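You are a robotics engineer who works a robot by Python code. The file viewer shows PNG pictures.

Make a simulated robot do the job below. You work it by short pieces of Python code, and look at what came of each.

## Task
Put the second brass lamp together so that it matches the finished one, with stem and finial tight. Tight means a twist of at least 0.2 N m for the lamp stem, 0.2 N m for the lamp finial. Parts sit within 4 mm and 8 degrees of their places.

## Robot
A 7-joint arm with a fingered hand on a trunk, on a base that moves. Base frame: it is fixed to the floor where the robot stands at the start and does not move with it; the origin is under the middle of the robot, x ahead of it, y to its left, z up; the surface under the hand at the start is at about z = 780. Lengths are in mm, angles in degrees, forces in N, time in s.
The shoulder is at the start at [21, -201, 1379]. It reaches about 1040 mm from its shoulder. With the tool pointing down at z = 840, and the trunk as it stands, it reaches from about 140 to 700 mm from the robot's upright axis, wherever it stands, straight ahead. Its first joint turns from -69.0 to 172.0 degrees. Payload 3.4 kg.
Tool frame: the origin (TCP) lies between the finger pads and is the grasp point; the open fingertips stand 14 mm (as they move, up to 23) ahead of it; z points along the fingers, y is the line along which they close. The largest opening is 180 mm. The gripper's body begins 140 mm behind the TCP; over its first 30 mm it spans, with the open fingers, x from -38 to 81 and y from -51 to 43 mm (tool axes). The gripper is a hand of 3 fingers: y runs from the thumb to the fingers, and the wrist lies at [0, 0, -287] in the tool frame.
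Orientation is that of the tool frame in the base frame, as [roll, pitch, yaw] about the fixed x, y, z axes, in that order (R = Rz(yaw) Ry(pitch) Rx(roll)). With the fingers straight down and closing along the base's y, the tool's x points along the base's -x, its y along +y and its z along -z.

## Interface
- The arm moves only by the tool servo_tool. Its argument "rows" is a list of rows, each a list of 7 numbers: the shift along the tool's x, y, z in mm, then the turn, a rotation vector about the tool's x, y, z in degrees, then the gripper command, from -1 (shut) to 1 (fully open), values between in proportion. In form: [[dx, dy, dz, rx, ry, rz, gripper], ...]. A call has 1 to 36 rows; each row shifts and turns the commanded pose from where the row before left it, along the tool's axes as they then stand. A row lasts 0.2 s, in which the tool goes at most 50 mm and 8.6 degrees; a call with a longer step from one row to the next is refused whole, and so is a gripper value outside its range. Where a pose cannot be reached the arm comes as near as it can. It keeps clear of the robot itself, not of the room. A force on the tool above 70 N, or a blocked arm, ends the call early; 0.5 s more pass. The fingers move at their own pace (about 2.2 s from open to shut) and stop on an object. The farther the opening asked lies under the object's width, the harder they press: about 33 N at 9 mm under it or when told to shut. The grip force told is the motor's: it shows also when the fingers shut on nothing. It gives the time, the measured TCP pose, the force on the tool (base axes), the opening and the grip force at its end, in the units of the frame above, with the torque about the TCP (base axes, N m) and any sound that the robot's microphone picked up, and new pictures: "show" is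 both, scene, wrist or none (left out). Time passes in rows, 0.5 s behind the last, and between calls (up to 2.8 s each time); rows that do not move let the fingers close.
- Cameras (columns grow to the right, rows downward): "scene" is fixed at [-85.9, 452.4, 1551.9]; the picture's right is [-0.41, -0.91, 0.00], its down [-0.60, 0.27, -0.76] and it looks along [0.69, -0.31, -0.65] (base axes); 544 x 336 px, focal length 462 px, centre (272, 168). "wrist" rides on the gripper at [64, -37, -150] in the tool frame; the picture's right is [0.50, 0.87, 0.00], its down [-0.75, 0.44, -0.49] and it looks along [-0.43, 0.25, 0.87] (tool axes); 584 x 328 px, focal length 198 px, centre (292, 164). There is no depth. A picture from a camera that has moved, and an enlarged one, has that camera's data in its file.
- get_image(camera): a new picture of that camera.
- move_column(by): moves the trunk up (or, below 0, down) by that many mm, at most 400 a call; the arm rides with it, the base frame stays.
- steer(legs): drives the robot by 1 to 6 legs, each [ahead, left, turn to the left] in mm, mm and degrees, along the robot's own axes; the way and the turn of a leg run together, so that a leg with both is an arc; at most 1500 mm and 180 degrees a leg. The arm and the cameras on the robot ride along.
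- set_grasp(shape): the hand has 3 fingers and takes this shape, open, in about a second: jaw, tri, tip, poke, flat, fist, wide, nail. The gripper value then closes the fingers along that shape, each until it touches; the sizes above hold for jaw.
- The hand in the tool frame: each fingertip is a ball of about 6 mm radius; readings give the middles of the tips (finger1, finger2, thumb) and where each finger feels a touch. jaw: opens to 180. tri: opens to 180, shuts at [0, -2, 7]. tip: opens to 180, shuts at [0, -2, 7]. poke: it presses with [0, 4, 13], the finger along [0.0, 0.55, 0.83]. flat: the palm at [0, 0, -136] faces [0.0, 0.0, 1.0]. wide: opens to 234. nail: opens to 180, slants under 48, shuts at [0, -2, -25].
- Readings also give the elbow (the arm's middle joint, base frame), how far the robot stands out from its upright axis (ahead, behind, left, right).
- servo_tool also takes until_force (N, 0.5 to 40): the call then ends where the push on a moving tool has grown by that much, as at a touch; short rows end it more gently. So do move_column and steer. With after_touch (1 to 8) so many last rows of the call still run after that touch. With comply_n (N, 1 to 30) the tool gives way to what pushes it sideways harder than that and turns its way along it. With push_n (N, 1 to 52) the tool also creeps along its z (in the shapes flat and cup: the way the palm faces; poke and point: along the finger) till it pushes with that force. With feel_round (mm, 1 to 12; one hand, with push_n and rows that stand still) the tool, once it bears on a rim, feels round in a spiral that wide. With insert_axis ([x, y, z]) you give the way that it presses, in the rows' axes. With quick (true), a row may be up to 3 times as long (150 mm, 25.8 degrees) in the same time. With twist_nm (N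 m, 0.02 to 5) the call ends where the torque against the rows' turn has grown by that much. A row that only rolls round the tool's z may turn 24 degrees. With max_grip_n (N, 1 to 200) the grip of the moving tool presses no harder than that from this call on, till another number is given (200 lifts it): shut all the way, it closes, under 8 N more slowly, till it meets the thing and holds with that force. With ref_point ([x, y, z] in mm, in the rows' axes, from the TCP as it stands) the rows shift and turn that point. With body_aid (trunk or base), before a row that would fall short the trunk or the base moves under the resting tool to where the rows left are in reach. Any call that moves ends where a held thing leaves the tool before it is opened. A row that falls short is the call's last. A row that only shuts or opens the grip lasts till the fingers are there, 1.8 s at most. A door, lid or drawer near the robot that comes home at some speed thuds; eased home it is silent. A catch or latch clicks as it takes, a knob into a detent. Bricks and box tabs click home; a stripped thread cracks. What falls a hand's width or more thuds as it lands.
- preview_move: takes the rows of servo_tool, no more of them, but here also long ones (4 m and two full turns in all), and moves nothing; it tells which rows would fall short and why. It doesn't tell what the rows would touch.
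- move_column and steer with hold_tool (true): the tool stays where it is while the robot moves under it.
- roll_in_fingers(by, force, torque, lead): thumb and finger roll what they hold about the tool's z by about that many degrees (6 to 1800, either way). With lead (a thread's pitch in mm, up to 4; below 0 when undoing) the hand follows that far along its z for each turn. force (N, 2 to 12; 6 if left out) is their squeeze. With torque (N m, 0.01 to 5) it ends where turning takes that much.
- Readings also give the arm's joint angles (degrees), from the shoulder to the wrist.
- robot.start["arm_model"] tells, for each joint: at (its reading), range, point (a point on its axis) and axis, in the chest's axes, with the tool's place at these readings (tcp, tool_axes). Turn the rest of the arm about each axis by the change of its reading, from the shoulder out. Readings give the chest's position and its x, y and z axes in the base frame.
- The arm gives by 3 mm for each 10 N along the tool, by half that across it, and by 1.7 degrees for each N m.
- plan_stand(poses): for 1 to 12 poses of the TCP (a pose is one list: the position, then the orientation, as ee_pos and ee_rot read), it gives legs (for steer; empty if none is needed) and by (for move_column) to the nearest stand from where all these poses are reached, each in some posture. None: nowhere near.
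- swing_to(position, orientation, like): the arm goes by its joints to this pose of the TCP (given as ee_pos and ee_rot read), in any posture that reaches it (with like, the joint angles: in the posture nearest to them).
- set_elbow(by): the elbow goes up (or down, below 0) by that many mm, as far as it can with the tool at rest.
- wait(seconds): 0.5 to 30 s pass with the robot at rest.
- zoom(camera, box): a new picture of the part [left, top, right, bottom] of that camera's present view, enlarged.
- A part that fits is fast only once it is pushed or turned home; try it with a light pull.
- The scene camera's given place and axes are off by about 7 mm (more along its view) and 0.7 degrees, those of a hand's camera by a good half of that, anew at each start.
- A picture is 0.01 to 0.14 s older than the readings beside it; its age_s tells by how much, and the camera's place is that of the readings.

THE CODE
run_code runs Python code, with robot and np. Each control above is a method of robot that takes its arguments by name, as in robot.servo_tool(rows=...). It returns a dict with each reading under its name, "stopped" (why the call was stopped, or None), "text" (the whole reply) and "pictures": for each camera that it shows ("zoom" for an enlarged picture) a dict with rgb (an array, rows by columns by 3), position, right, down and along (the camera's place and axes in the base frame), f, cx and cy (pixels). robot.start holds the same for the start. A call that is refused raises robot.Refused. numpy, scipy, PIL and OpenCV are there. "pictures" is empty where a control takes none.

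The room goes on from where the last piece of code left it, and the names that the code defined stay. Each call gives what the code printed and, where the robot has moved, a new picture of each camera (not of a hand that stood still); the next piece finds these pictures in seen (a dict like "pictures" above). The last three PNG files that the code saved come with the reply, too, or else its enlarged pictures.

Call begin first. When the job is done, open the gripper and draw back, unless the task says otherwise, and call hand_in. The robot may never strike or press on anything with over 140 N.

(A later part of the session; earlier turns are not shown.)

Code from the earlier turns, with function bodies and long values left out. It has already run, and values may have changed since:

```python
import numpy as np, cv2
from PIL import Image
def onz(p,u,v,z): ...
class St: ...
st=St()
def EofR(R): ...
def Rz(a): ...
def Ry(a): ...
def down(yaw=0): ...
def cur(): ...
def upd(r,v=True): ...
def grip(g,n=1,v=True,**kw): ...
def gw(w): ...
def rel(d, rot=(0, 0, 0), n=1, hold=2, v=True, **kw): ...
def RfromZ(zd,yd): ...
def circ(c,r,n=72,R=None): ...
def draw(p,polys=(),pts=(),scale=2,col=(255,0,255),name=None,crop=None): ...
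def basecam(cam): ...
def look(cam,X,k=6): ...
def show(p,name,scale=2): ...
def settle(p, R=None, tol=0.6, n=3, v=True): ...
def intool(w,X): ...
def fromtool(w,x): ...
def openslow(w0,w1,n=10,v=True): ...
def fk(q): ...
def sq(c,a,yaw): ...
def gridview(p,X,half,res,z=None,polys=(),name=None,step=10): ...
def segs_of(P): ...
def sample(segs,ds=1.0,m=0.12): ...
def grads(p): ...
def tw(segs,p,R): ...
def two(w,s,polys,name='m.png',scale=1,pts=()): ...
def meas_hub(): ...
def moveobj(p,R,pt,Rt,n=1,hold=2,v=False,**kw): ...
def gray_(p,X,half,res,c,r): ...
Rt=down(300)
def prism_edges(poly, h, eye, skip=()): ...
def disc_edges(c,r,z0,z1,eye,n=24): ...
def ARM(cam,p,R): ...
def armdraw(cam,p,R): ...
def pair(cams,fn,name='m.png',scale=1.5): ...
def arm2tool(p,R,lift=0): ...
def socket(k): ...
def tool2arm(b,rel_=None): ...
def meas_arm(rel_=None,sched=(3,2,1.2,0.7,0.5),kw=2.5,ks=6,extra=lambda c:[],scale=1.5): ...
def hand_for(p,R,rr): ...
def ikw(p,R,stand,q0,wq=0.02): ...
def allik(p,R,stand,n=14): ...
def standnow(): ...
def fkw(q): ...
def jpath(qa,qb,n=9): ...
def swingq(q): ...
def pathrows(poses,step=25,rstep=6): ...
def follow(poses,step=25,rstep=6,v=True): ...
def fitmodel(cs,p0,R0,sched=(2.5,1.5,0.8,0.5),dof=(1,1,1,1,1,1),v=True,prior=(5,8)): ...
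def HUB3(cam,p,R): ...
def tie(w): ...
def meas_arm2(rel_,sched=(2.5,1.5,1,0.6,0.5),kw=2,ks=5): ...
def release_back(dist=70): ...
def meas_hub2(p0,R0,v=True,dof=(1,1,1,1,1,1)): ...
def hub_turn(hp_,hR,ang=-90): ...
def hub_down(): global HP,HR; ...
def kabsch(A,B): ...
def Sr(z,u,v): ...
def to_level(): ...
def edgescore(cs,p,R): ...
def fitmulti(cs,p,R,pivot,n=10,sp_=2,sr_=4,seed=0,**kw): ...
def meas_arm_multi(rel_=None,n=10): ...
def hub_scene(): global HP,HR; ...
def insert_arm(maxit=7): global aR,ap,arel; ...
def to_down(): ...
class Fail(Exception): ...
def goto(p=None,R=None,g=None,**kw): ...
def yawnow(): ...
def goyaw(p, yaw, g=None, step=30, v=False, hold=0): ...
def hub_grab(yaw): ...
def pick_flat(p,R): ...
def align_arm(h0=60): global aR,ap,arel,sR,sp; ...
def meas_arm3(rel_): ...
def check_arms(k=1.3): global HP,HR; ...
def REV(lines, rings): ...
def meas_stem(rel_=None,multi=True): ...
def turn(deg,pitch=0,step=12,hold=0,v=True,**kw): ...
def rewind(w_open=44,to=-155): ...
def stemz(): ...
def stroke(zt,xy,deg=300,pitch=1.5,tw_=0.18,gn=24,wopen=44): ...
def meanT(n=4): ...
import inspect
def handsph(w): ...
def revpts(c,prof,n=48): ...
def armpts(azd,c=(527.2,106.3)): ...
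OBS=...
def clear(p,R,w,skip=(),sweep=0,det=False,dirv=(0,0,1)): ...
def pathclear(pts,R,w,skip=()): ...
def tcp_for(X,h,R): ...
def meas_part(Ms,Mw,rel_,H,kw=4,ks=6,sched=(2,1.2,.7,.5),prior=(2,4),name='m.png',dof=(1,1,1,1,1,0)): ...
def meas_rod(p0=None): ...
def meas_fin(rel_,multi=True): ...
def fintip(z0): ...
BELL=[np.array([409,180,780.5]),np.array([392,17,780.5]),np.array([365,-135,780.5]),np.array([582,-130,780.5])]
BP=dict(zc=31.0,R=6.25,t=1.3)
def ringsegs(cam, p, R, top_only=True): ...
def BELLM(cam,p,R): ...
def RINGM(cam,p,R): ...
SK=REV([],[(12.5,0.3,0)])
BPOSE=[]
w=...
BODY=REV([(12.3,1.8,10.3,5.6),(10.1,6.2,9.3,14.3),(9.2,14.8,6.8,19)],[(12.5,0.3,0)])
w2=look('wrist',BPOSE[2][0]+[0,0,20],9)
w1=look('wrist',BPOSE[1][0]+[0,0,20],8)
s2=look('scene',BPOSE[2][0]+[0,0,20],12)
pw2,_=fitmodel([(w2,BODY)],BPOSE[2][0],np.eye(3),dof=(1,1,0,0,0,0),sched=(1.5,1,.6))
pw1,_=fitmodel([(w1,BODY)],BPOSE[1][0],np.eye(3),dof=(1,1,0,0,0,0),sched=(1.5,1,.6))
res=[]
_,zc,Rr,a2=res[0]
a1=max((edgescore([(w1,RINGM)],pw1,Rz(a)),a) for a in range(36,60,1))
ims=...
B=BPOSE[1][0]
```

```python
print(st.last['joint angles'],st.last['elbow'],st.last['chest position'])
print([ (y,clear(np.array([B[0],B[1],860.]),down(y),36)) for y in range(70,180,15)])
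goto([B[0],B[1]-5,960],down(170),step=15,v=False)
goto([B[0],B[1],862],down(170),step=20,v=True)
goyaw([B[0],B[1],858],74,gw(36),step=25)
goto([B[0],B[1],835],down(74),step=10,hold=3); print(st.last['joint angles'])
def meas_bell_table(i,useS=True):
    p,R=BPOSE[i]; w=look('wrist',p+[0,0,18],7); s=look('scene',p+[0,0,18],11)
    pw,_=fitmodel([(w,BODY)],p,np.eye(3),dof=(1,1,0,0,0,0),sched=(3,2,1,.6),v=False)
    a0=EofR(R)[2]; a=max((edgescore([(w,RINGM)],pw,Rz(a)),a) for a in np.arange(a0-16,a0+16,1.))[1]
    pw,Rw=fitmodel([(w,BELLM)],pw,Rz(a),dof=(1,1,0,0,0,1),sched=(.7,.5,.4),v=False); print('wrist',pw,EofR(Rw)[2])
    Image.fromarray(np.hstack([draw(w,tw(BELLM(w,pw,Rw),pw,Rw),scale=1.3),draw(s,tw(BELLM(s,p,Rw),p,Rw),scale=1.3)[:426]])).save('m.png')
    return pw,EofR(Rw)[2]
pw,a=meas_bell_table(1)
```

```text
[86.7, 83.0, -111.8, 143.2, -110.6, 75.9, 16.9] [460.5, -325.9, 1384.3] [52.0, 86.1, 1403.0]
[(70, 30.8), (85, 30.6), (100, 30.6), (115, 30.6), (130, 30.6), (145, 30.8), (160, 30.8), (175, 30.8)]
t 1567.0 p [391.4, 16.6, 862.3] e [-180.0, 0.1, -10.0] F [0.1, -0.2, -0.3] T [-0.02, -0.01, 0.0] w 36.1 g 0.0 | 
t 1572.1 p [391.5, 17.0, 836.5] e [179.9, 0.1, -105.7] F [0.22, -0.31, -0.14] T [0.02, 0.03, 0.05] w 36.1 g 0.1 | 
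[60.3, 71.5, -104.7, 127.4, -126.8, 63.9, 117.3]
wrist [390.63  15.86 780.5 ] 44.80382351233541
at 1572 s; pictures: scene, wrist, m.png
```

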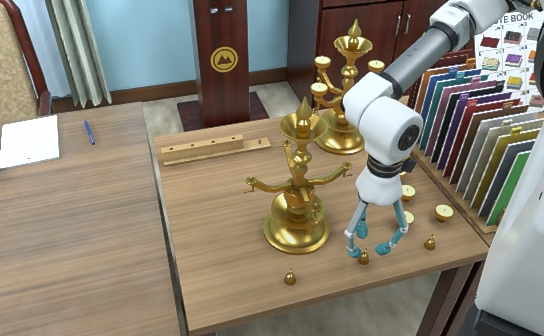

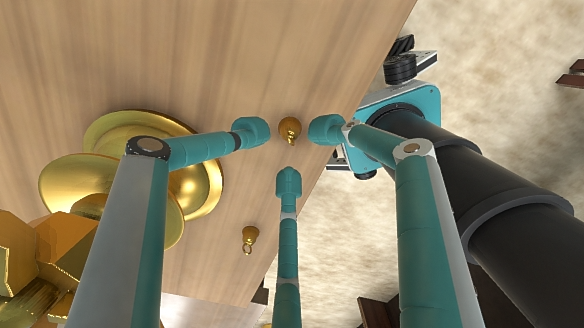

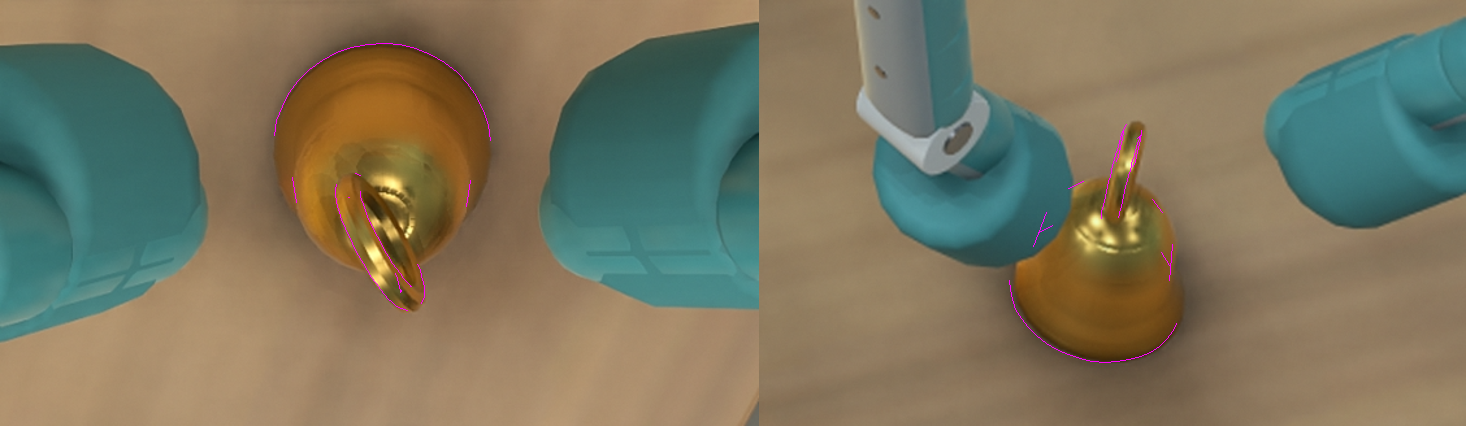

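```python
def meas_bell(rel_,multi=True,useS=True,sp=0.7,sr=3,n=8,kw=5,ks=9,name='m.png'):
    b=basecam('wrist'); Rt=b['tool'][1]; p,R=fromtool(b,rel_[0]),Rt@rel_[1]
    w=look('wrist',p+R[:,2]*20,kw); s=look('scene',p+R[:,2]*20,ks); cs=[(w,BELLM)]+([(s,BELLM)] if useS else [])
    if multi: p,R=fitmulti(cs,p,R,np.array([0,0,10.]),n=n,sp_=sp,sr_=sr,sched=(1.5,1,.6,.4),prior=(1.5,5))
    else: p,R=fitmodel(cs,p,R,sched=(1.2,.8,.5,.4),prior=(1.5,5),v=False)
    Image.fromarray(np.hstack([draw(w,tw(BELLM(w,p,R),p,R),scale=1.3),draw(s,tw(BELLM(s,p,R),p,R),scale=1.3)[:426]])).save(name)
    rr=(Rt.T@(p-w['tcp']),Rt.T@R); print('  bottom',p,'ring',p+R[:,2]*BP['zc'],'axis',np.degrees(R[:2,2]),'normal az',round(EofR(R)[2],1),'in hand',rr[0]); return p,R,rr
def pick_bell(pw,a,yaw,z=797.3):
    Rq=down(yaw)
    goto([pw[0],pw[1],818],Rq,gw(33),step=5,hold=1,v=False); settle([pw[0],pw[1],817],Rq,tol=0.8,v=False)
    r=goto([pw[0],pw[1],z],Rq,step=3,until_force=2,hold=2); settle([pw[0],pw[1],z],Rq,tol=0.7)
    b=basecam('wrist'); Rt=b['tool'][1]; rel0=(Rt.T@(np.array([b['tcp'][0],b['tcp'][1],780.5])-b['tcp']),Rt.T@Rz(a))
    r=grip(gw(8),9,max_grip_n=9); print(r['fingertips'])
    r=rel([0,0,15],n=5,hold=3); print(r['fingertips'])
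    return rel0
rel0=pick_bell(pw,a,a+30)
p,R,rbl=meas_bell(rel0)
```

```text
t 1577.5 p [389.5, 14.8, 797.7] e [-179.9, 0.0, -105.3] F [0.14, -0.16, -0.1] T [0.02, 0.03, -0.02] w 32.8 g 0.1 | 
tcp [390.07  14.24 798.22] err [ 0.57  1.62 -0.92]
t 1582.2 p [389.9, 14.2, 799.3] e [179.6, 0.2, -104.8] F [-0.06, 0.11, 0.19] T [-0.02, 0.01, 0.02] w 14.9 g 9.0 | touch: [[6.7, 5.1, 8.1], [-9.7, 6.0, 8.3], [0.2, -7.8, 8.1]]
[[10.9, 7.0, 6.8], [-13.8, 7.7, 6.3], [0.5, -11.2, 6.8]]
t 1584.0 p [390.9, 15.1, 812.9] e [179.6, 0.2, -104.8] F [-0.29, 0.06, -0.36] T [0.03, 0.05, -0.02] w 14.8 g 8.7 | touch: [[7.9, 4.5, 8.8], [-9.3, 5.9, 7.5], [-0.7, -8.1, 7.9]]
[[10.9, 7.0, 6.8], [-13.8, 7.7, 6.3], [0.5, -11.2, 6.8]]
scores [0.615, 0.603, 0.589, 0.534, 0.52] p [389.13  16.34 794.34] [ 2.96 -1.   41.15]
  bottom [389.13  16.34 794.34] ring [389.71  14.94 822.1 ] axis [ 1.2  -2.89] normal az 41.1 in hand [-1.33  1.27 18.09]
at 1584 s; pictures: scene, wrist, m.png
```

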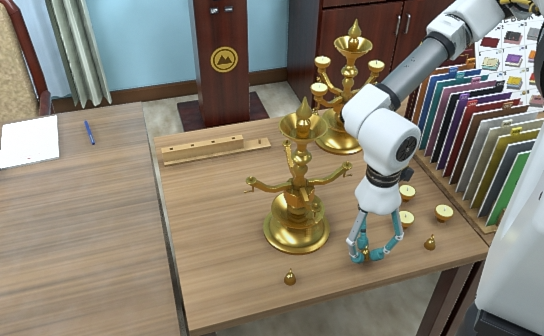

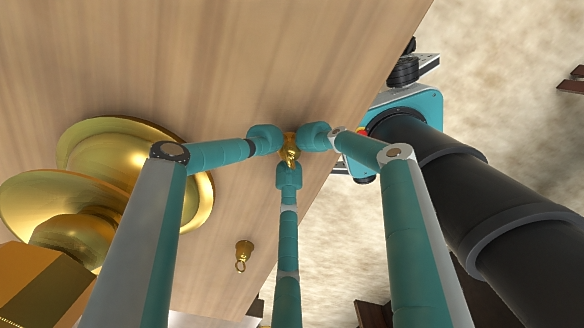

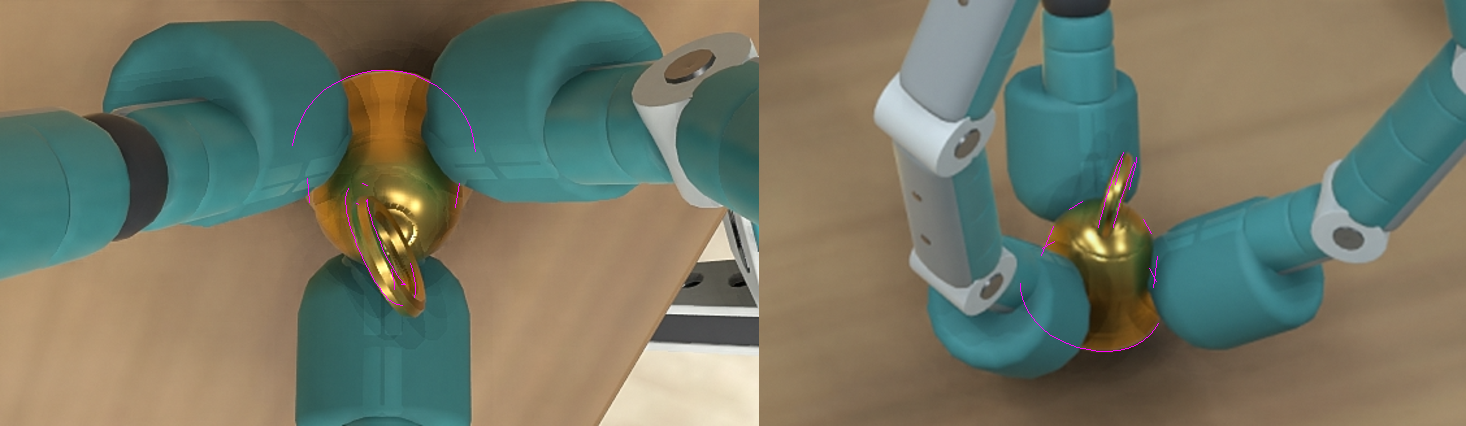

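```python
del OBS['bell1']
AZ=[-9.8,80.2,170.2,260.2]; HC=np.array([527.2,106.3,911.3])
def armpt(k,x,y=0,z=0): return HC+Rz(AZ[k])@np.array([22.4+x,y,z])
k=3; yaw=AZ[k]-150; Rq=down(yaw)
ringh=rbl[0]+rbl[1][:,2]*BP['zc']; print('ring in hand',ringh)
T1=tcp_for(armpt(k,105,0,9.4),ringh,Rq); T2=tcp_for(armpt(k,140,0,9.4),ringh,Rq); T3=tcp_for(armpt(k,85,0,5.5),ringh,Rq)
W=[np.array([392,10,880.]),np.array([420,-70,905.]),T2,T1,T3]
print(pathclear(W[:2],down(75),19),pathclear(W[1:3],Rq,19),pathclear(W[2:],Rq,19))
goto(W[0],down(75),step=12,v=False); goto(W[1],down(90),step=12,v=False); goto(W[2],Rq,step=12,v=False); goto(T1,Rq,step=6,hold=3)
p,R,rbl=meas_bell(rbl,kw=4,ks=7)
```

```text
ring in hand [-0.22  0.54 -9.67]
{} {} {'arm3': (12.7, 1, 0), 'top': (18.7, 3, 16)}
t 1591.7 p [506.4, -21.2, 911.6] e [179.9, 0.4, -70.0] F [-0.08, 0.4, -0.61] T [0.0, 0.0, -0.01] w 15.2 g 8.9 | touch: [[7.6, 5.2, 7.6], [-9.3, 5.2, 8.5], [0.0, -7.7, 8.3]]
scores [0.491, 0.475, 0.468, 0.438, 0.433] p [504.04 -20.58 894.77] [ 2.15 -0.16 73.5 ]
  bottom [504.04 -20.58 894.77] ring [505.02 -20.95 922.55] axis [ 2.01 -0.77] normal az 73.5 in hand [-1.07  1.59 17.42]
at 1592 s; pictures: scene, wrist, m.png
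```

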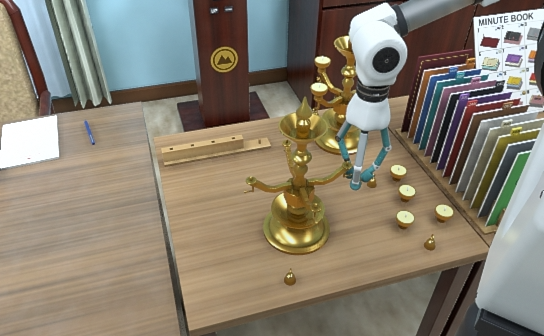

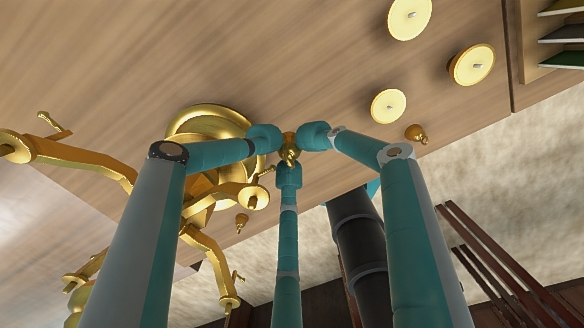

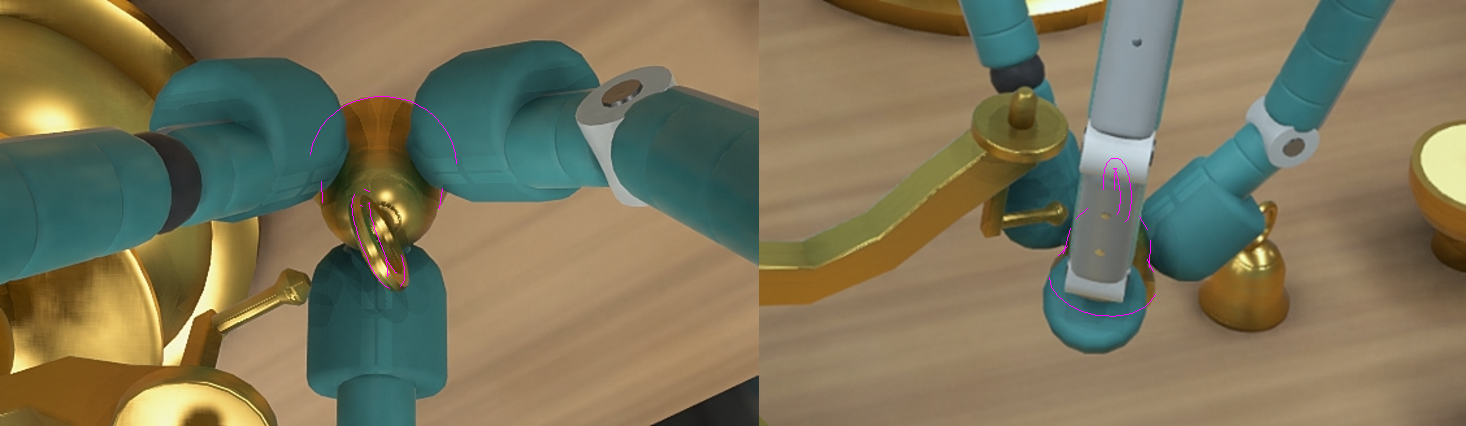

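```python
def hookfit(k,name='b.png',useS=True):
    # returns knob centre (in the frame of the present wrist pose) and pin direction
    kn=armpt(k,90.8,0,9.4); w=look('wrist',kn,6); s=look('scene',kn,12)
    M=REV([(1.3,-13.5,1.3,-3.5),(1.3,-2.6,2.7,-0.2),(2.7,0.2,1.3,2.4)],[])
    R0=RfromZ(Rz(AZ[k])@np.array([1,0,0.05])); cs=[(w,M)]+([(s,M)] if useS else [])
    p,R=fitmulti(cs,kn,R0,np.zeros(3),n=14,sp_=1.2,sr_=0,sched=(1.5,1,.6,.4),prior=(3,1),dof=(1,1,1,0,0,0))
    pair([w,s],lambda c:tw(M(c,p,R),p,R),name=name,scale=1.3); print('  knob',p,'dev',Rz(AZ[k]).T@(p-kn)); return p,w,s
kn,wk,sk=hookfit(3)
w=look('wrist',fromtool(basecam('wrist'),ringh),8); Rt=w['tool'][1]
p0,R0=fromtool(w,rbl[0]),Rt@rbl[1]
def ring_w(rel_,zt):
    w=look('wrist',fromtool(basecam('wrist'),rel_[0]+rel_[1][:,2]*22),7); Rt=w['tool'][1]; p0,R0=fromtool(w,rel_[0]),Rt@rel_[1]
    p,R=fitmulti([(w,BELLM)],p0,R0,np.array([0,0,10.]),n=6,sp_=0.4,sr_=3,sched=(1.2,.8,.5,.35),prior=(0.7,8))
    c=p+R[:,2]*BP['zc']; o=w['position']; ct=intool(w,c); ot=intool(w,o); ct=ot+(ct-ot)*(zt-ot[2])/(ct[2]-ot[2])
    draw(w,tw(BELLM(w,p,R),p,R),scale=1.5,name='a.png'); print('  ring in hand',ct,'normal az',round(EofR(R)[2],1),'axis',np.degrees(R[:2,2])); return ct,fromtool(w,ct),R
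rh,rc,Rr=ring_w(rbl,-9.7); print('ring - knob in arm frame',Rz(AZ[3]).T@(rc-kn))
```

```text
Traceback (most recent call last):
  File "code175", line 8, in <module>
    kn,wk,sk=hookfit(3)
             ~~~~~~~^^^
  File "code175", line 5, in hookfit
    R0=RfromZ(Rz(AZ[k])@np.array([1,0,0.05])); cs=[(w,M)]+([(s,M)] if useS else [])
TypeError: RfromZ() missing 1 required positional argument: 'yd'
at 1592 s; pictures: 2239_zoom.png, 2240_zoom.png
```

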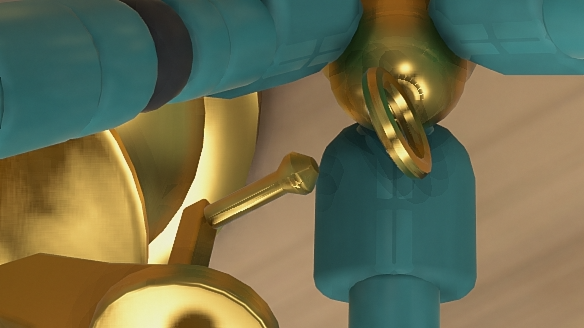

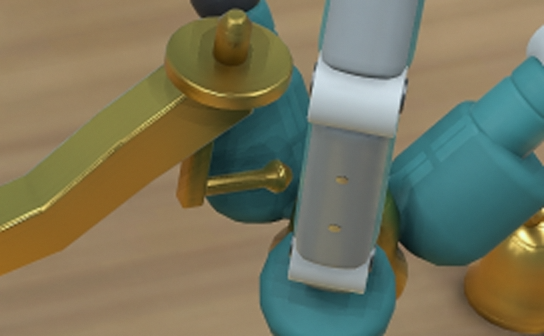

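```python
src=inspect.getsource(fitmodel).replace("ok&=~teal&brass.any(1)","ok&=(~teal|bool(cam.get('noteal',False)))&brass.any(1)"); exec(src); FITSRC=src
HKM=REV([(1.35,-13.5,1.35,-3.5),(1.4,-2.7,2.7,-0.2),(2.7,0.2,1.3,2.2)],[])
def hookfit(k,name='b.png',useS=True,kn0=None):
    kn=armpt(k,90.8,0,9.4) if kn0 is None else kn0; w=look('wrist',kn,7); s=look('scene',kn,12); w['noteal']=True; s['noteal']=True
    R0=Rz(AZ[k])@Ry(87.2); cs=[(w,HKM)]+([(s,HKM)] if useS else [])
    p,R=fitmulti(cs,kn,R0,np.zeros(3),n=14,sp_=1.2,sr_=0,sched=(1.5,1,.6,.4),prior=(3,1),dof=(1,1,1,0,0,0))
    pair([w,s],lambda c:tw(HKM(c,p,R),p,R),name=name,scale=1.3); print('  knob',p,'dev',Rz(AZ[k]).T@(p-armpt(k,90.8,0,9.4))); return p,w,s
def ring_w(rel_,zt,name='a.png'):
    w=look('wrist',fromtool(basecam('wrist'),rel_[0]+rel_[1][:,2]*22),7); Rt=w['tool'][1]; p0,R0=fromtool(w,rel_[0]),Rt@rel_[1]
    p,R=fitmulti([(w,BELLM)],p0,R0,np.array([0,0,10.]),n=6,sp_=0.4,sr_=3,sched=(1.2,.8,.5,.35),prior=(0.7,8))
    c=p+R[:,2]*BP['zc']; o=w['position']; ct=intool(w,c); ot=intool(w,o); ct=ot+(ct-ot)*(zt-ot[2])/(ct[2]-ot[2])
    draw(w,tw(BELLM(w,p,R),p,R),scale=1.5,name=name); print('  ring in hand',ct,'normal az',round(EofR(R)[2],1),'axis',np.degrees(R[:2,2])); return ct,fromtool(w,ct),R
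kn,wk,sk=hookfit(3)
rh,rc,Rr=ring_w(rbl,-9.9); print('ring - knob in arm frame',Rz(AZ[3]).T@(rc-kn))
```

```text
scores [0.764, 0.74, 0.737, 0.735, 0.731] p [506.28  -5.08 920.38] [  0.   87.2 -99.8]
  knob [506.28  -5.08 920.38] dev [ 0.11 -1.65 -0.32]
scores [0.591, 0.573, 0.551, 0.53, 0.527] p [503.84 -20.82 894.96] [ 3.77  0.49 72.16]
  ring in hand [-0.47  0.47 -9.9 ] normal az 72.2 axis [ 3.74 -0.69]
ring - knob in arm frame [15.77  1.84  1.7 ]
at 1592 s; pictures: b.png, a.png
```

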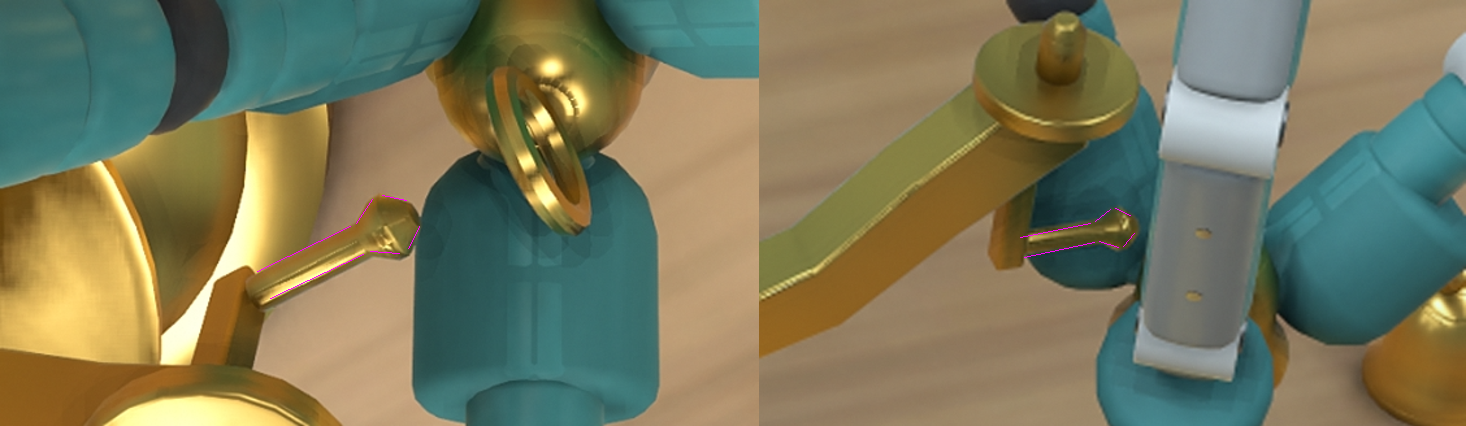

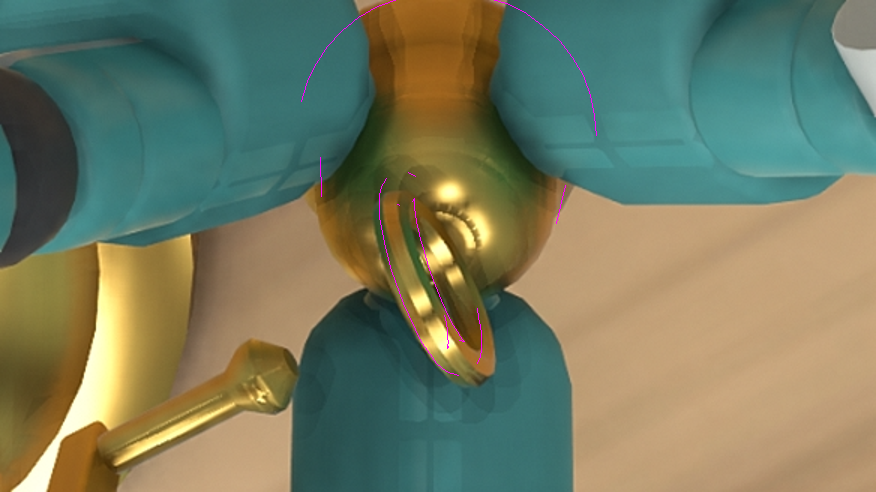

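```python
exec(inspect.getsource(edgescore).replace("np.minimum(d,15)*~teal","np.minimum(d,15)*(~teal|bool(cam.get('noteal',False)))"))
SKW=REV([(10.1,6.2,9.3,14.3)],[(9.3,14.5,2),(12.5,0.3,0)])
def ring_w(rel_,zt,name='a.png'):
    w=look('wrist',fromtool(basecam('wrist'),rel_[0]+rel_[1][:,2]*24),8); w['noteal']=True; Rt=w['tool'][1]; p0,R0=fromtool(w,rel_[0]),Rt@rel_[1]
    p,R=fitmulti([(w,RINGM)],p0,R0,np.array([0,0,27.8]),n=14,sp_=0.7,sr_=3,sched=(1.0,.7,.45,.3),prior=(2,6))
    c=p+R[:,2]*BP['zc']; o=w['position']; ct=intool(w,c); ot=intool(w,o); ct=ot+(ct-ot)*(zt-ot[2])/(ct[2]-ot[2])
    n=R[:,0]; draw(w,tw(RINGM(w,p,R),p,R),scale=1.5,name=name); print('  ring in hand',ct,'normal az',round(np.degrees(np.arctan2(n[1],n[0])),1),'el',round(np.degrees(np.arcsin(n[2])),1)); return ct,fromtool(w,ct),R
rh,rc,Rr=ring_w(rbl,-9.9); print('ring - knob in arm frame',Rz(AZ[3]).T@(rc-kn))
```

```text
scores [0.902, 0.895, 0.837, 0.834, 0.821] p [503.96 -20.65 895.03] [ 1.89  0.1  78.01]
  ring in hand [-1.13  1.12 -9.9 ] normal az 78.0 el -0.1
ring - knob in arm frame [15.52  0.94  1.71]
at 1592 s; pictures: a.png
```

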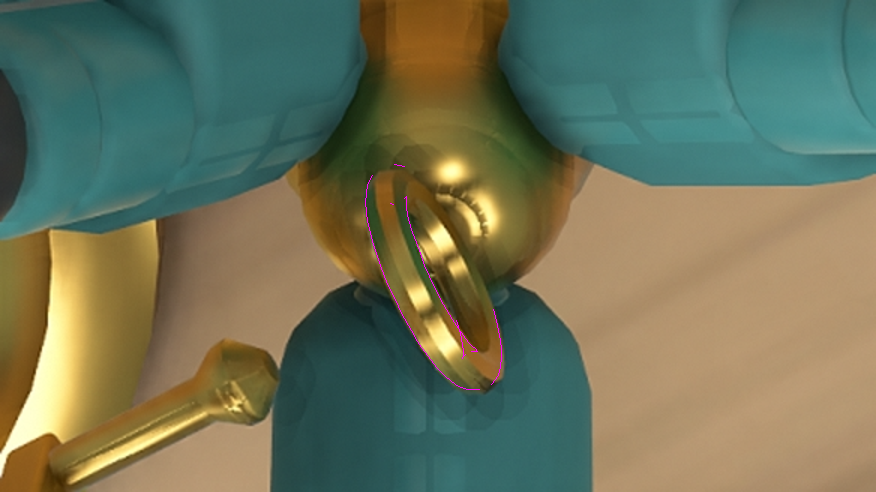

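```python
def relarm(k,d,rot=0,**kw): return rel(Rz(AZ[k])@np.array(d,float),rot=(0,0,rot),**kw)
r=relarm(3,[-9.5,-0.9,-1.7],rot=2,n=6,hold=3)
rbl=(rbl[0],rbl[1])
kn,wk,sk=hookfit(3,kn0=kn)
rh,rc,Rr=ring_w(rbl,-9.9); print('ring - knob in arm frame',Rz(AZ[3]).T@(rc-kn))
```

```text
t 1593.6 p [507.3, -11.2, 910.6] e [-180.0, 0.3, -68.0] F [0.4, 0.13, -0.36] T [0.04, 0.02, -0.03] w 15.2 g 8.9 | touch: [[7.8, 4.8, 7.7], [-8.5, 4.8, 7.8], [-0.3, -7.3, 8.8]]
scores [0.868, 0.867, 0.867, 0.866, 0.866] p [505.69  -5.04 921.07] [  0.   87.2 -99.8]
  knob [505.69  -5.04 921.07] dev [ 0.18 -2.25  0.37]
scores [0.896, 0.888, 0.886, 0.841, 0.815] p [505.51 -10.91 892.94] [-1.89 -0.02 80.56]
  ring in hand [-1.    1.46 -9.9 ] normal az 80.6 el 0.0
ring - knob in arm frame [ 5.7  -0.31 -0.82]
at 1594 s; pictures: scene, wrist, b.png, a.png
```

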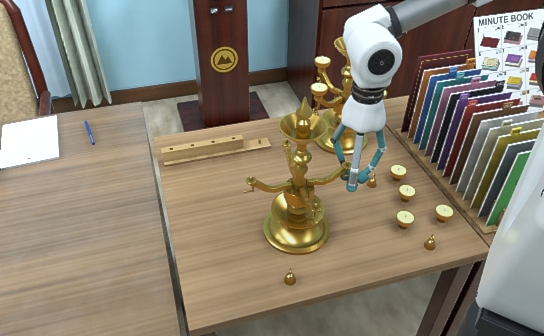

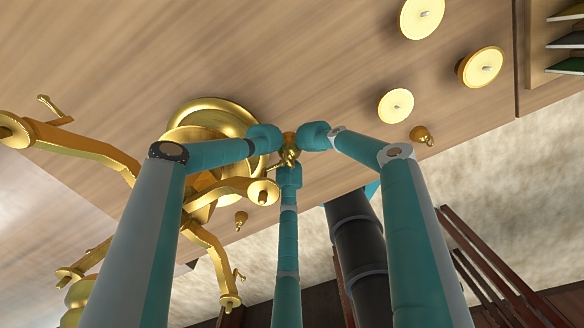

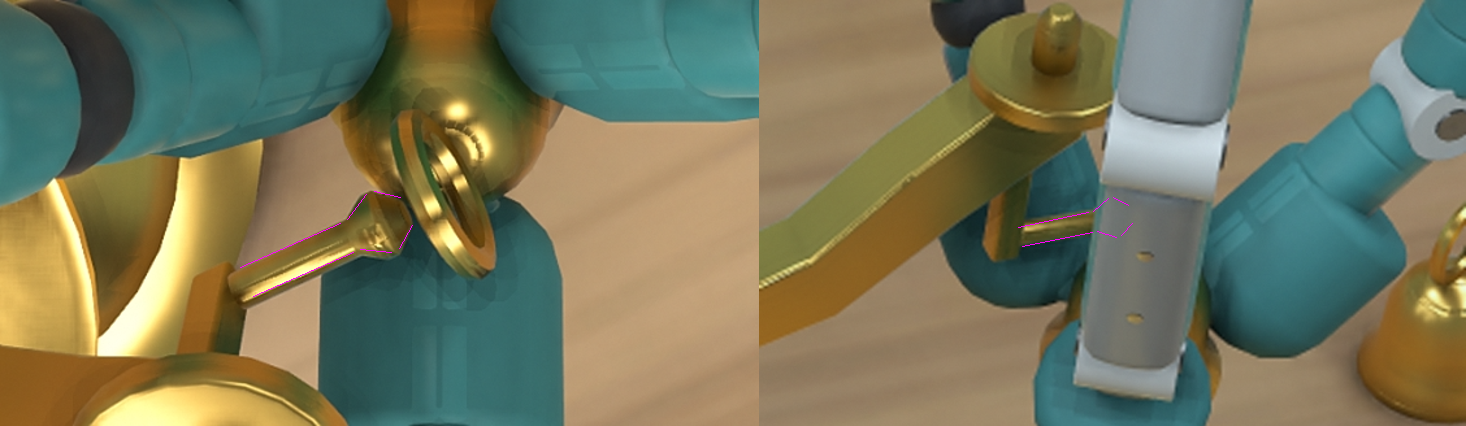

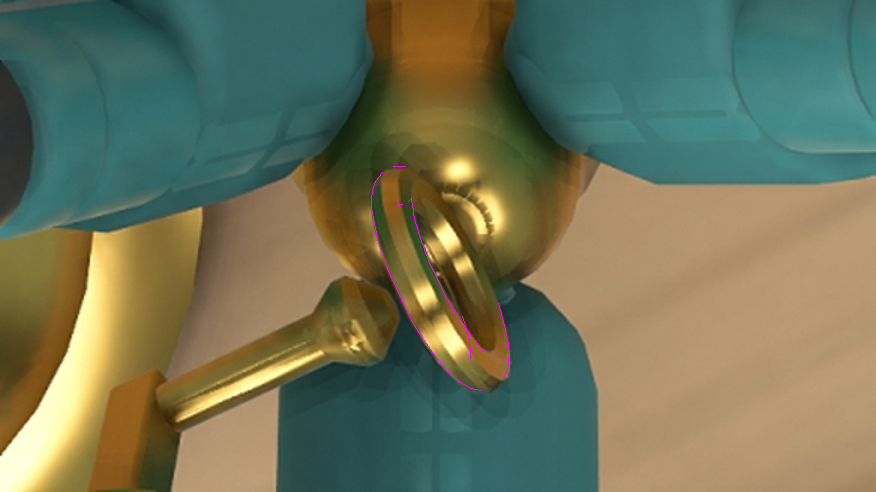

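```python
r=relarm(3,[-12.7,0.3,0.3],n=13,hold=3,until_force=1.5)
kn2,wk,sk=hookfit(3,kn0=kn)
rh,rc,Rr=ring_w(rbl,-9.9); print('ring - knob in arm frame',Rz(AZ[3]).T@(rc-kn), Rz(AZ[3]).T@(rc-kn2))
```

```text
t 1597.0 p [509.2, 1.1, 910.7] e [-180.0, 0.3, -68.0] F [-0.02, -0.3, -0.31] T [0.02, -0.03, 0.03] w 15.2 g 8.8 | touch: [[8.0, 4.7, 8.1], [-9.7, 5.8, 8.3], [0.1, -7.9, 8.6]]
scores [0.589, 0.482, 0.469, 0.469, 0.468] p [507.4   -6.14 923.99] [  0.   87.2 -99.8]
  knob [507.4   -6.14 923.99] dev [ 0.97 -0.37  3.29]
scores [0.874, 0.871, 0.867, 0.838, 0.827] p [508.1    1.08 892.96] [-1.83 -0.1  80.65]
  ring in hand [-0.77  1.51 -9.9 ] normal az 80.6 el 0.1
ring - knob in arm frame [-6.49  0.26 -0.72] [-7.29 -1.61 -3.64]
at 1597 s; pictures: scene, wrist, b.png, a.png
```

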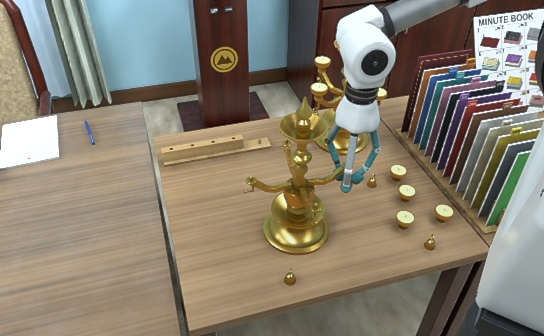

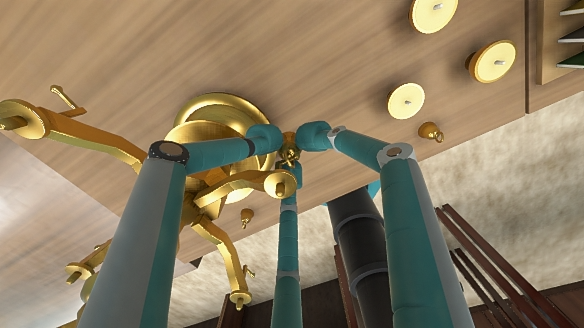

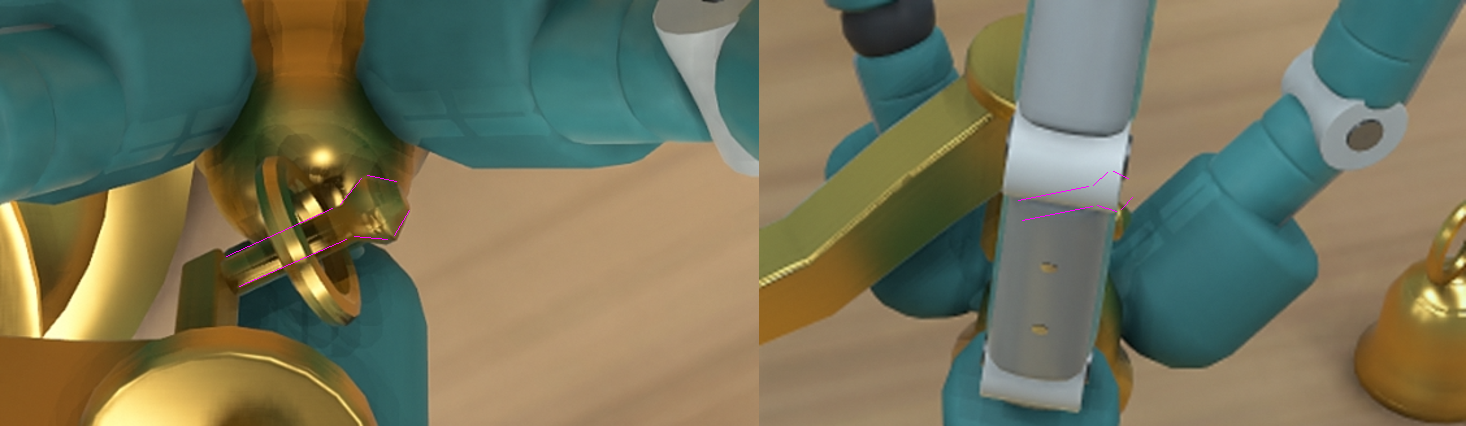

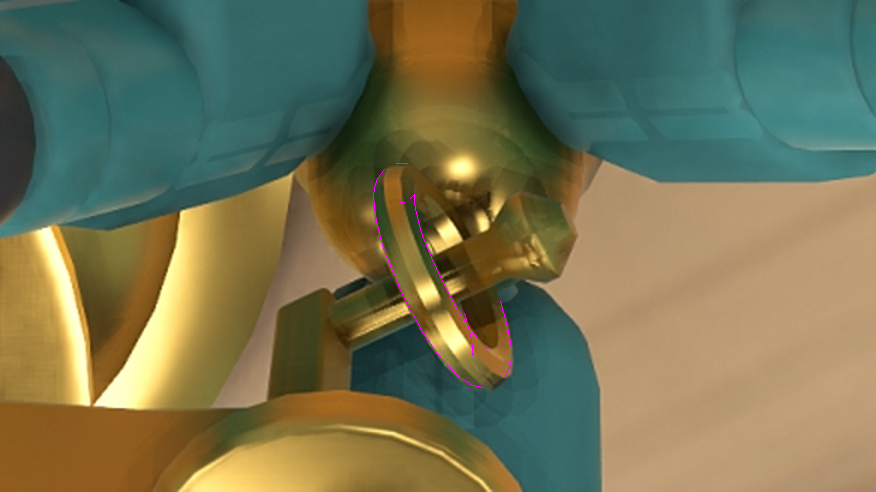

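```python
r=relarm(3,[-0.3,0,-3.0],n=5,hold=3,until_force=1.2)
rh,rc,Rr=ring_w(rbl,-9.9); print('ring - knob',Rz(AZ[3]).T@(rc-kn))
openslow(12,26,10); openslow(26,44,5); r=upd(robot.wait(seconds=1.5))
w=look('wrist',rc,5); show(w,'b.png',1.5)
```

```text
t 1598.8 p [509.0, 0.9, 907.8] e [-180.0, 0.3, -68.0] F [-0.17, 0.14, -0.2] T [0.01, 0.01, -0.01] w 15.2 g 9.2 | touch: [[8.6, 4.9, 8.3], [-9.1, 5.0, 8.3], [-0.3, -8.2, 7.9]]
scores [0.874, 0.873, 0.867, 0.857, 0.838] p [506.4   1.4 890.7] [ 2.32  0.34 79.05]
  ring in hand [-0.89  0.74 -9.9 ] normal az 79.0 el -0.3
ring - knob [-6.78  0.44 -3.22]
t 1601.0 p [508.8, 1.0, 907.8] e [-180.0, 0.3, -68.0] F [-0.06, 0.13, -0.01] T [0.03, -0.02, 0.01] w 25.4 g 0.1 | 
t 1602.9 p [508.8, 1.0, 907.8] e [-180.0, 0.3, -68.0] F [-0.26, 0.22, 0.09] T [-0.03, -0.03, 0.0] w 43.4 g 0.1 | 
t 1604.4 p [508.8, 1.0, 907.8] e [-180.0, 0.3, -68.0] F [-0.17, 0.05, 0.03] T [-0.01, 0.03, 0.05] w 43.4 g 0.1 |
at 1604 s; pictures: scene, wrist, a.png, b.png
```

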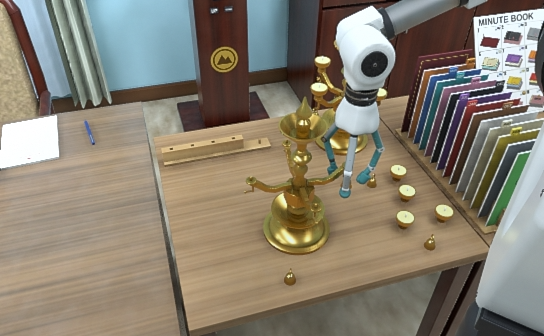

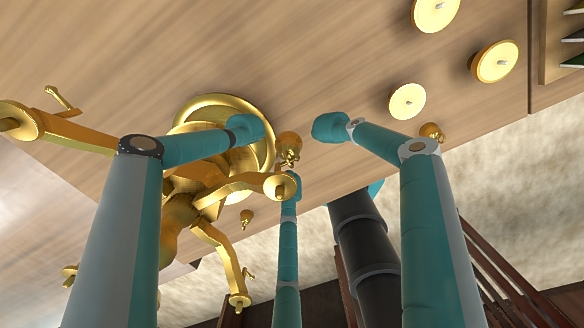

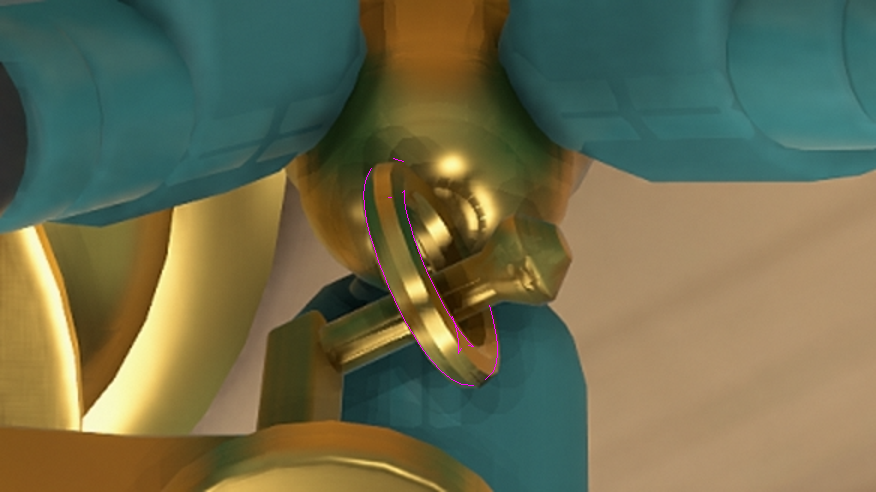

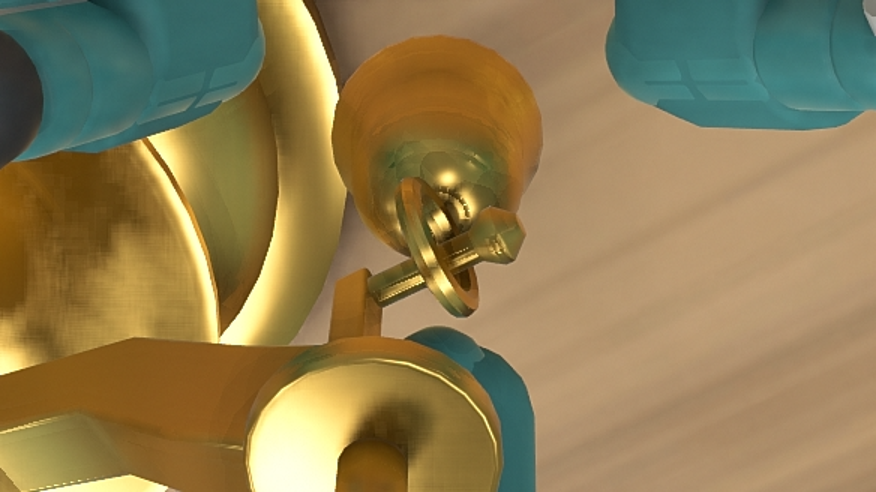

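```python
def hangobs(k): OBS['hang%d'%k]=revpts(armpt(k,83.8)[:2],[(12.5,888),(10,894),(9,903),(7,916),(3,924)])
hangobs(3); p0=cur()[0]; e=Rz(AZ[3])@np.array([1.,0,0])
print(pathclear([p0,p0+e*55],cur()[1],44))
relarm(3,[55,0,0],n=11,hold=1)
s=look('scene',BELL[3]+[0,0,20],12); p,R=fitmodel([(s,SK)],BELL[3]+[2,-1,0],np.eye(3),dof=(1,1,0,0,0,0),sched=(4,2.5,1.2,.6),v=False); print(p)
for y in range(0,360,15):
    c=clear(np.array([584,-131,797.5]),down(y),34,skip=('bell3',),sweep=130,det=True)
    if min([v[0] for v in c.values()]+[99])>3: print(y,c)
w=look('wrist',BELL[3]+[0,0,20],8); two(w,s,[circ(p,12.5)],scale=1.3)
```

```text
{'arm3': (21.9, 2, 8), 'top': (14.8, 3, 0), 'hang3': (8.4, 2, 16)}
t 1607.1 p [498.1, -52.6, 907.5] e [-180.0, 0.3, -68.0] F [-0.2, -0.3, 0.8] T [0.02, 0.0, -0.01] w 43.4 g 0.0 | 
[ 582.98 -132.64  780.5 ]
15 {'cupC': (5.2, 2, 0), 'ref': (22.5, 3, 8)}
30 {'cupC': (16.4, 2, 0), 'ref': (22.5, 3, 8)}
45 {'cupB': (16.9, 0, 0), 'ref': (15.3, 2, 80)}
60 {'cupB': (13.0, 0, 0), 'ref': (4.1, 2, 80)}
255 {'cupC': (5.2, 1, 0), 'ref': (22.5, 3, 8)}
270 {'cupC': (16.4, 1, 0), 'ref': (22.5, 3, 8)}
285 {'cupB': (16.9, 2, 0), 'ref': (15.3, 1, 80)}
300 {'cupB': (13.0, 2, 0), 'ref': (4.1, 1, 80)}
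at 1607 s; pictures: scene, wrist, m.png
```

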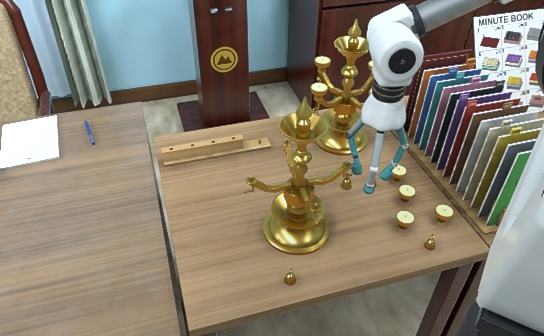

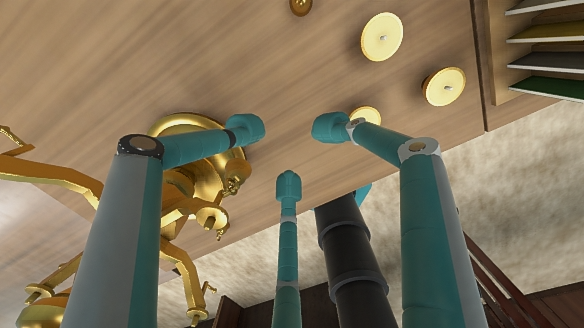

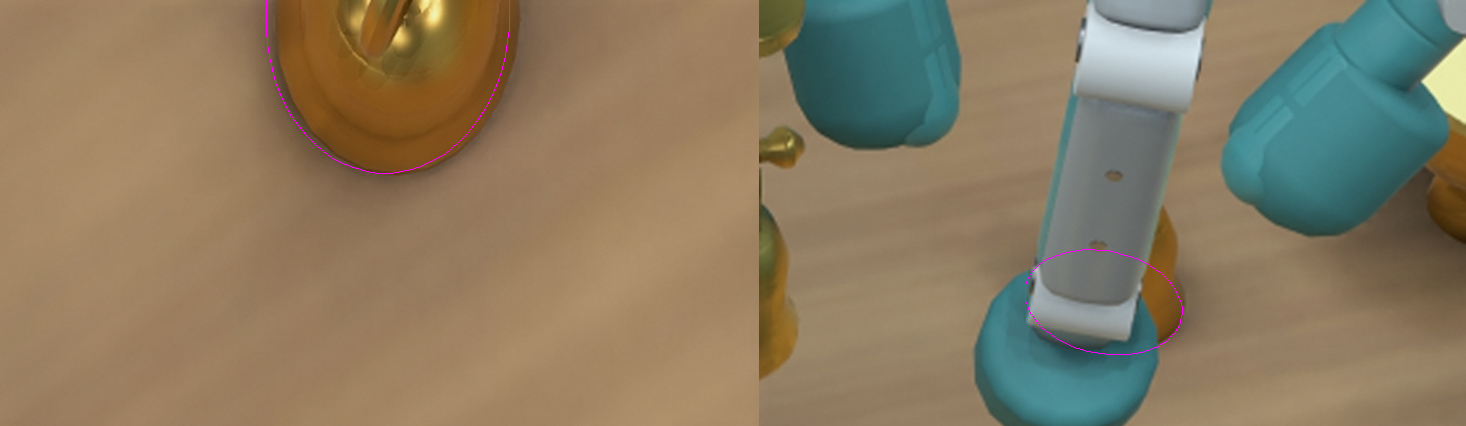

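```python
s0=basecam('scene')
cs=[onz(s0,u/2.6,v/2.6,981.) for u,v in [(838,156),(978,167),(829,229),(983,239)]]; print(np.array(cs)); RC=np.mean(cs,0); print(RC,[np.degrees(np.arctan2(*(c-RC)[1::-1])) for c in cs])
a0=np.degrees(np.arctan2(*(cs[3]-RC)[1::-1]))
P=[revpts(RC[:2],[(75,781),(75,787),(62,792),(55,812),(20,825),(58,843),(20,843),(26,865),(35,880),(35,911),(14,912),(21,991),(21,1041),(46,1064),(13,1066),(15,1097),(2,1131)])]
for k in range(4):
    e=Rz(a0+90*k)@np.array([1.,0,0]); P+=[armpts(a0+90*k,RC[:2]),revpts((RC+e*100)[:2],[(11,950),(11,965),(21,975),(21,982),(1,982),(1,990)]),revpts((RC+e*106.2)[:2],[(12.5,888),(10,894),(9,903),(7,916),(3,924)])]
OBS['ref']=np.vstack(P)
goto([560,-110,900],down(112),gw(34),step=15,v=False)
BPOSE[3]=[np.array([583.5,-132,780.5]),Rz(30)]
goto([565,-120,880],down(112),step=15,hold=3)
pw,a=meas_bell_table(3); BPOSE[3]=[pw,Rz(a)]
for y in (a+30-10,a+30,a+90,a+210,a+270-10,a+270):
    print(round(y),clear(np.array([pw[0],pw[1],797.5]),down(y),34,skip=('bell3',),sweep=110,det=True))
```

```text
[[ 880.66 -137.6   981.  ]
 [ 804.16 -257.44  981.  ]
 [ 756.46  -59.23  981.  ]
 [ 684.45 -182.28  981.  ]]
[ 781.43 -159.14  981.  ] [np.float64(12.249964916514783), np.float64(-76.98312125164004), np.float64(104.03559990390822), np.float64(-166.57671230203744)]
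t 1609.8 p [564.3, -120.4, 880.0] e [-179.8, 0.1, -68.1] F [0.13, -0.2, -0.22] T [-0.02, 0.0, -0.02] w 34.7 g 0.0 | 
wrist [ 582.87 -132.96  780.5 ] 23.18307404039258
43 {'cupB': (15.6, 0, 0)}
53 {'cupB': (12.0, 0, 0), 'ref': (21.9, 2, 104)}
113 {'cupC': (-2.6, 0, 0), 'ref': (-5.8, 4, 24)}
233 {'cupC': (-2.6, 1, 0)}
283 {'cupB': (15.6, 2, 0)}
293 {'cupB': (12.0, 2, 0), 'ref': (21.9, 1, 104)}
at 1610 s; pictures: scene, wrist, m.png
```

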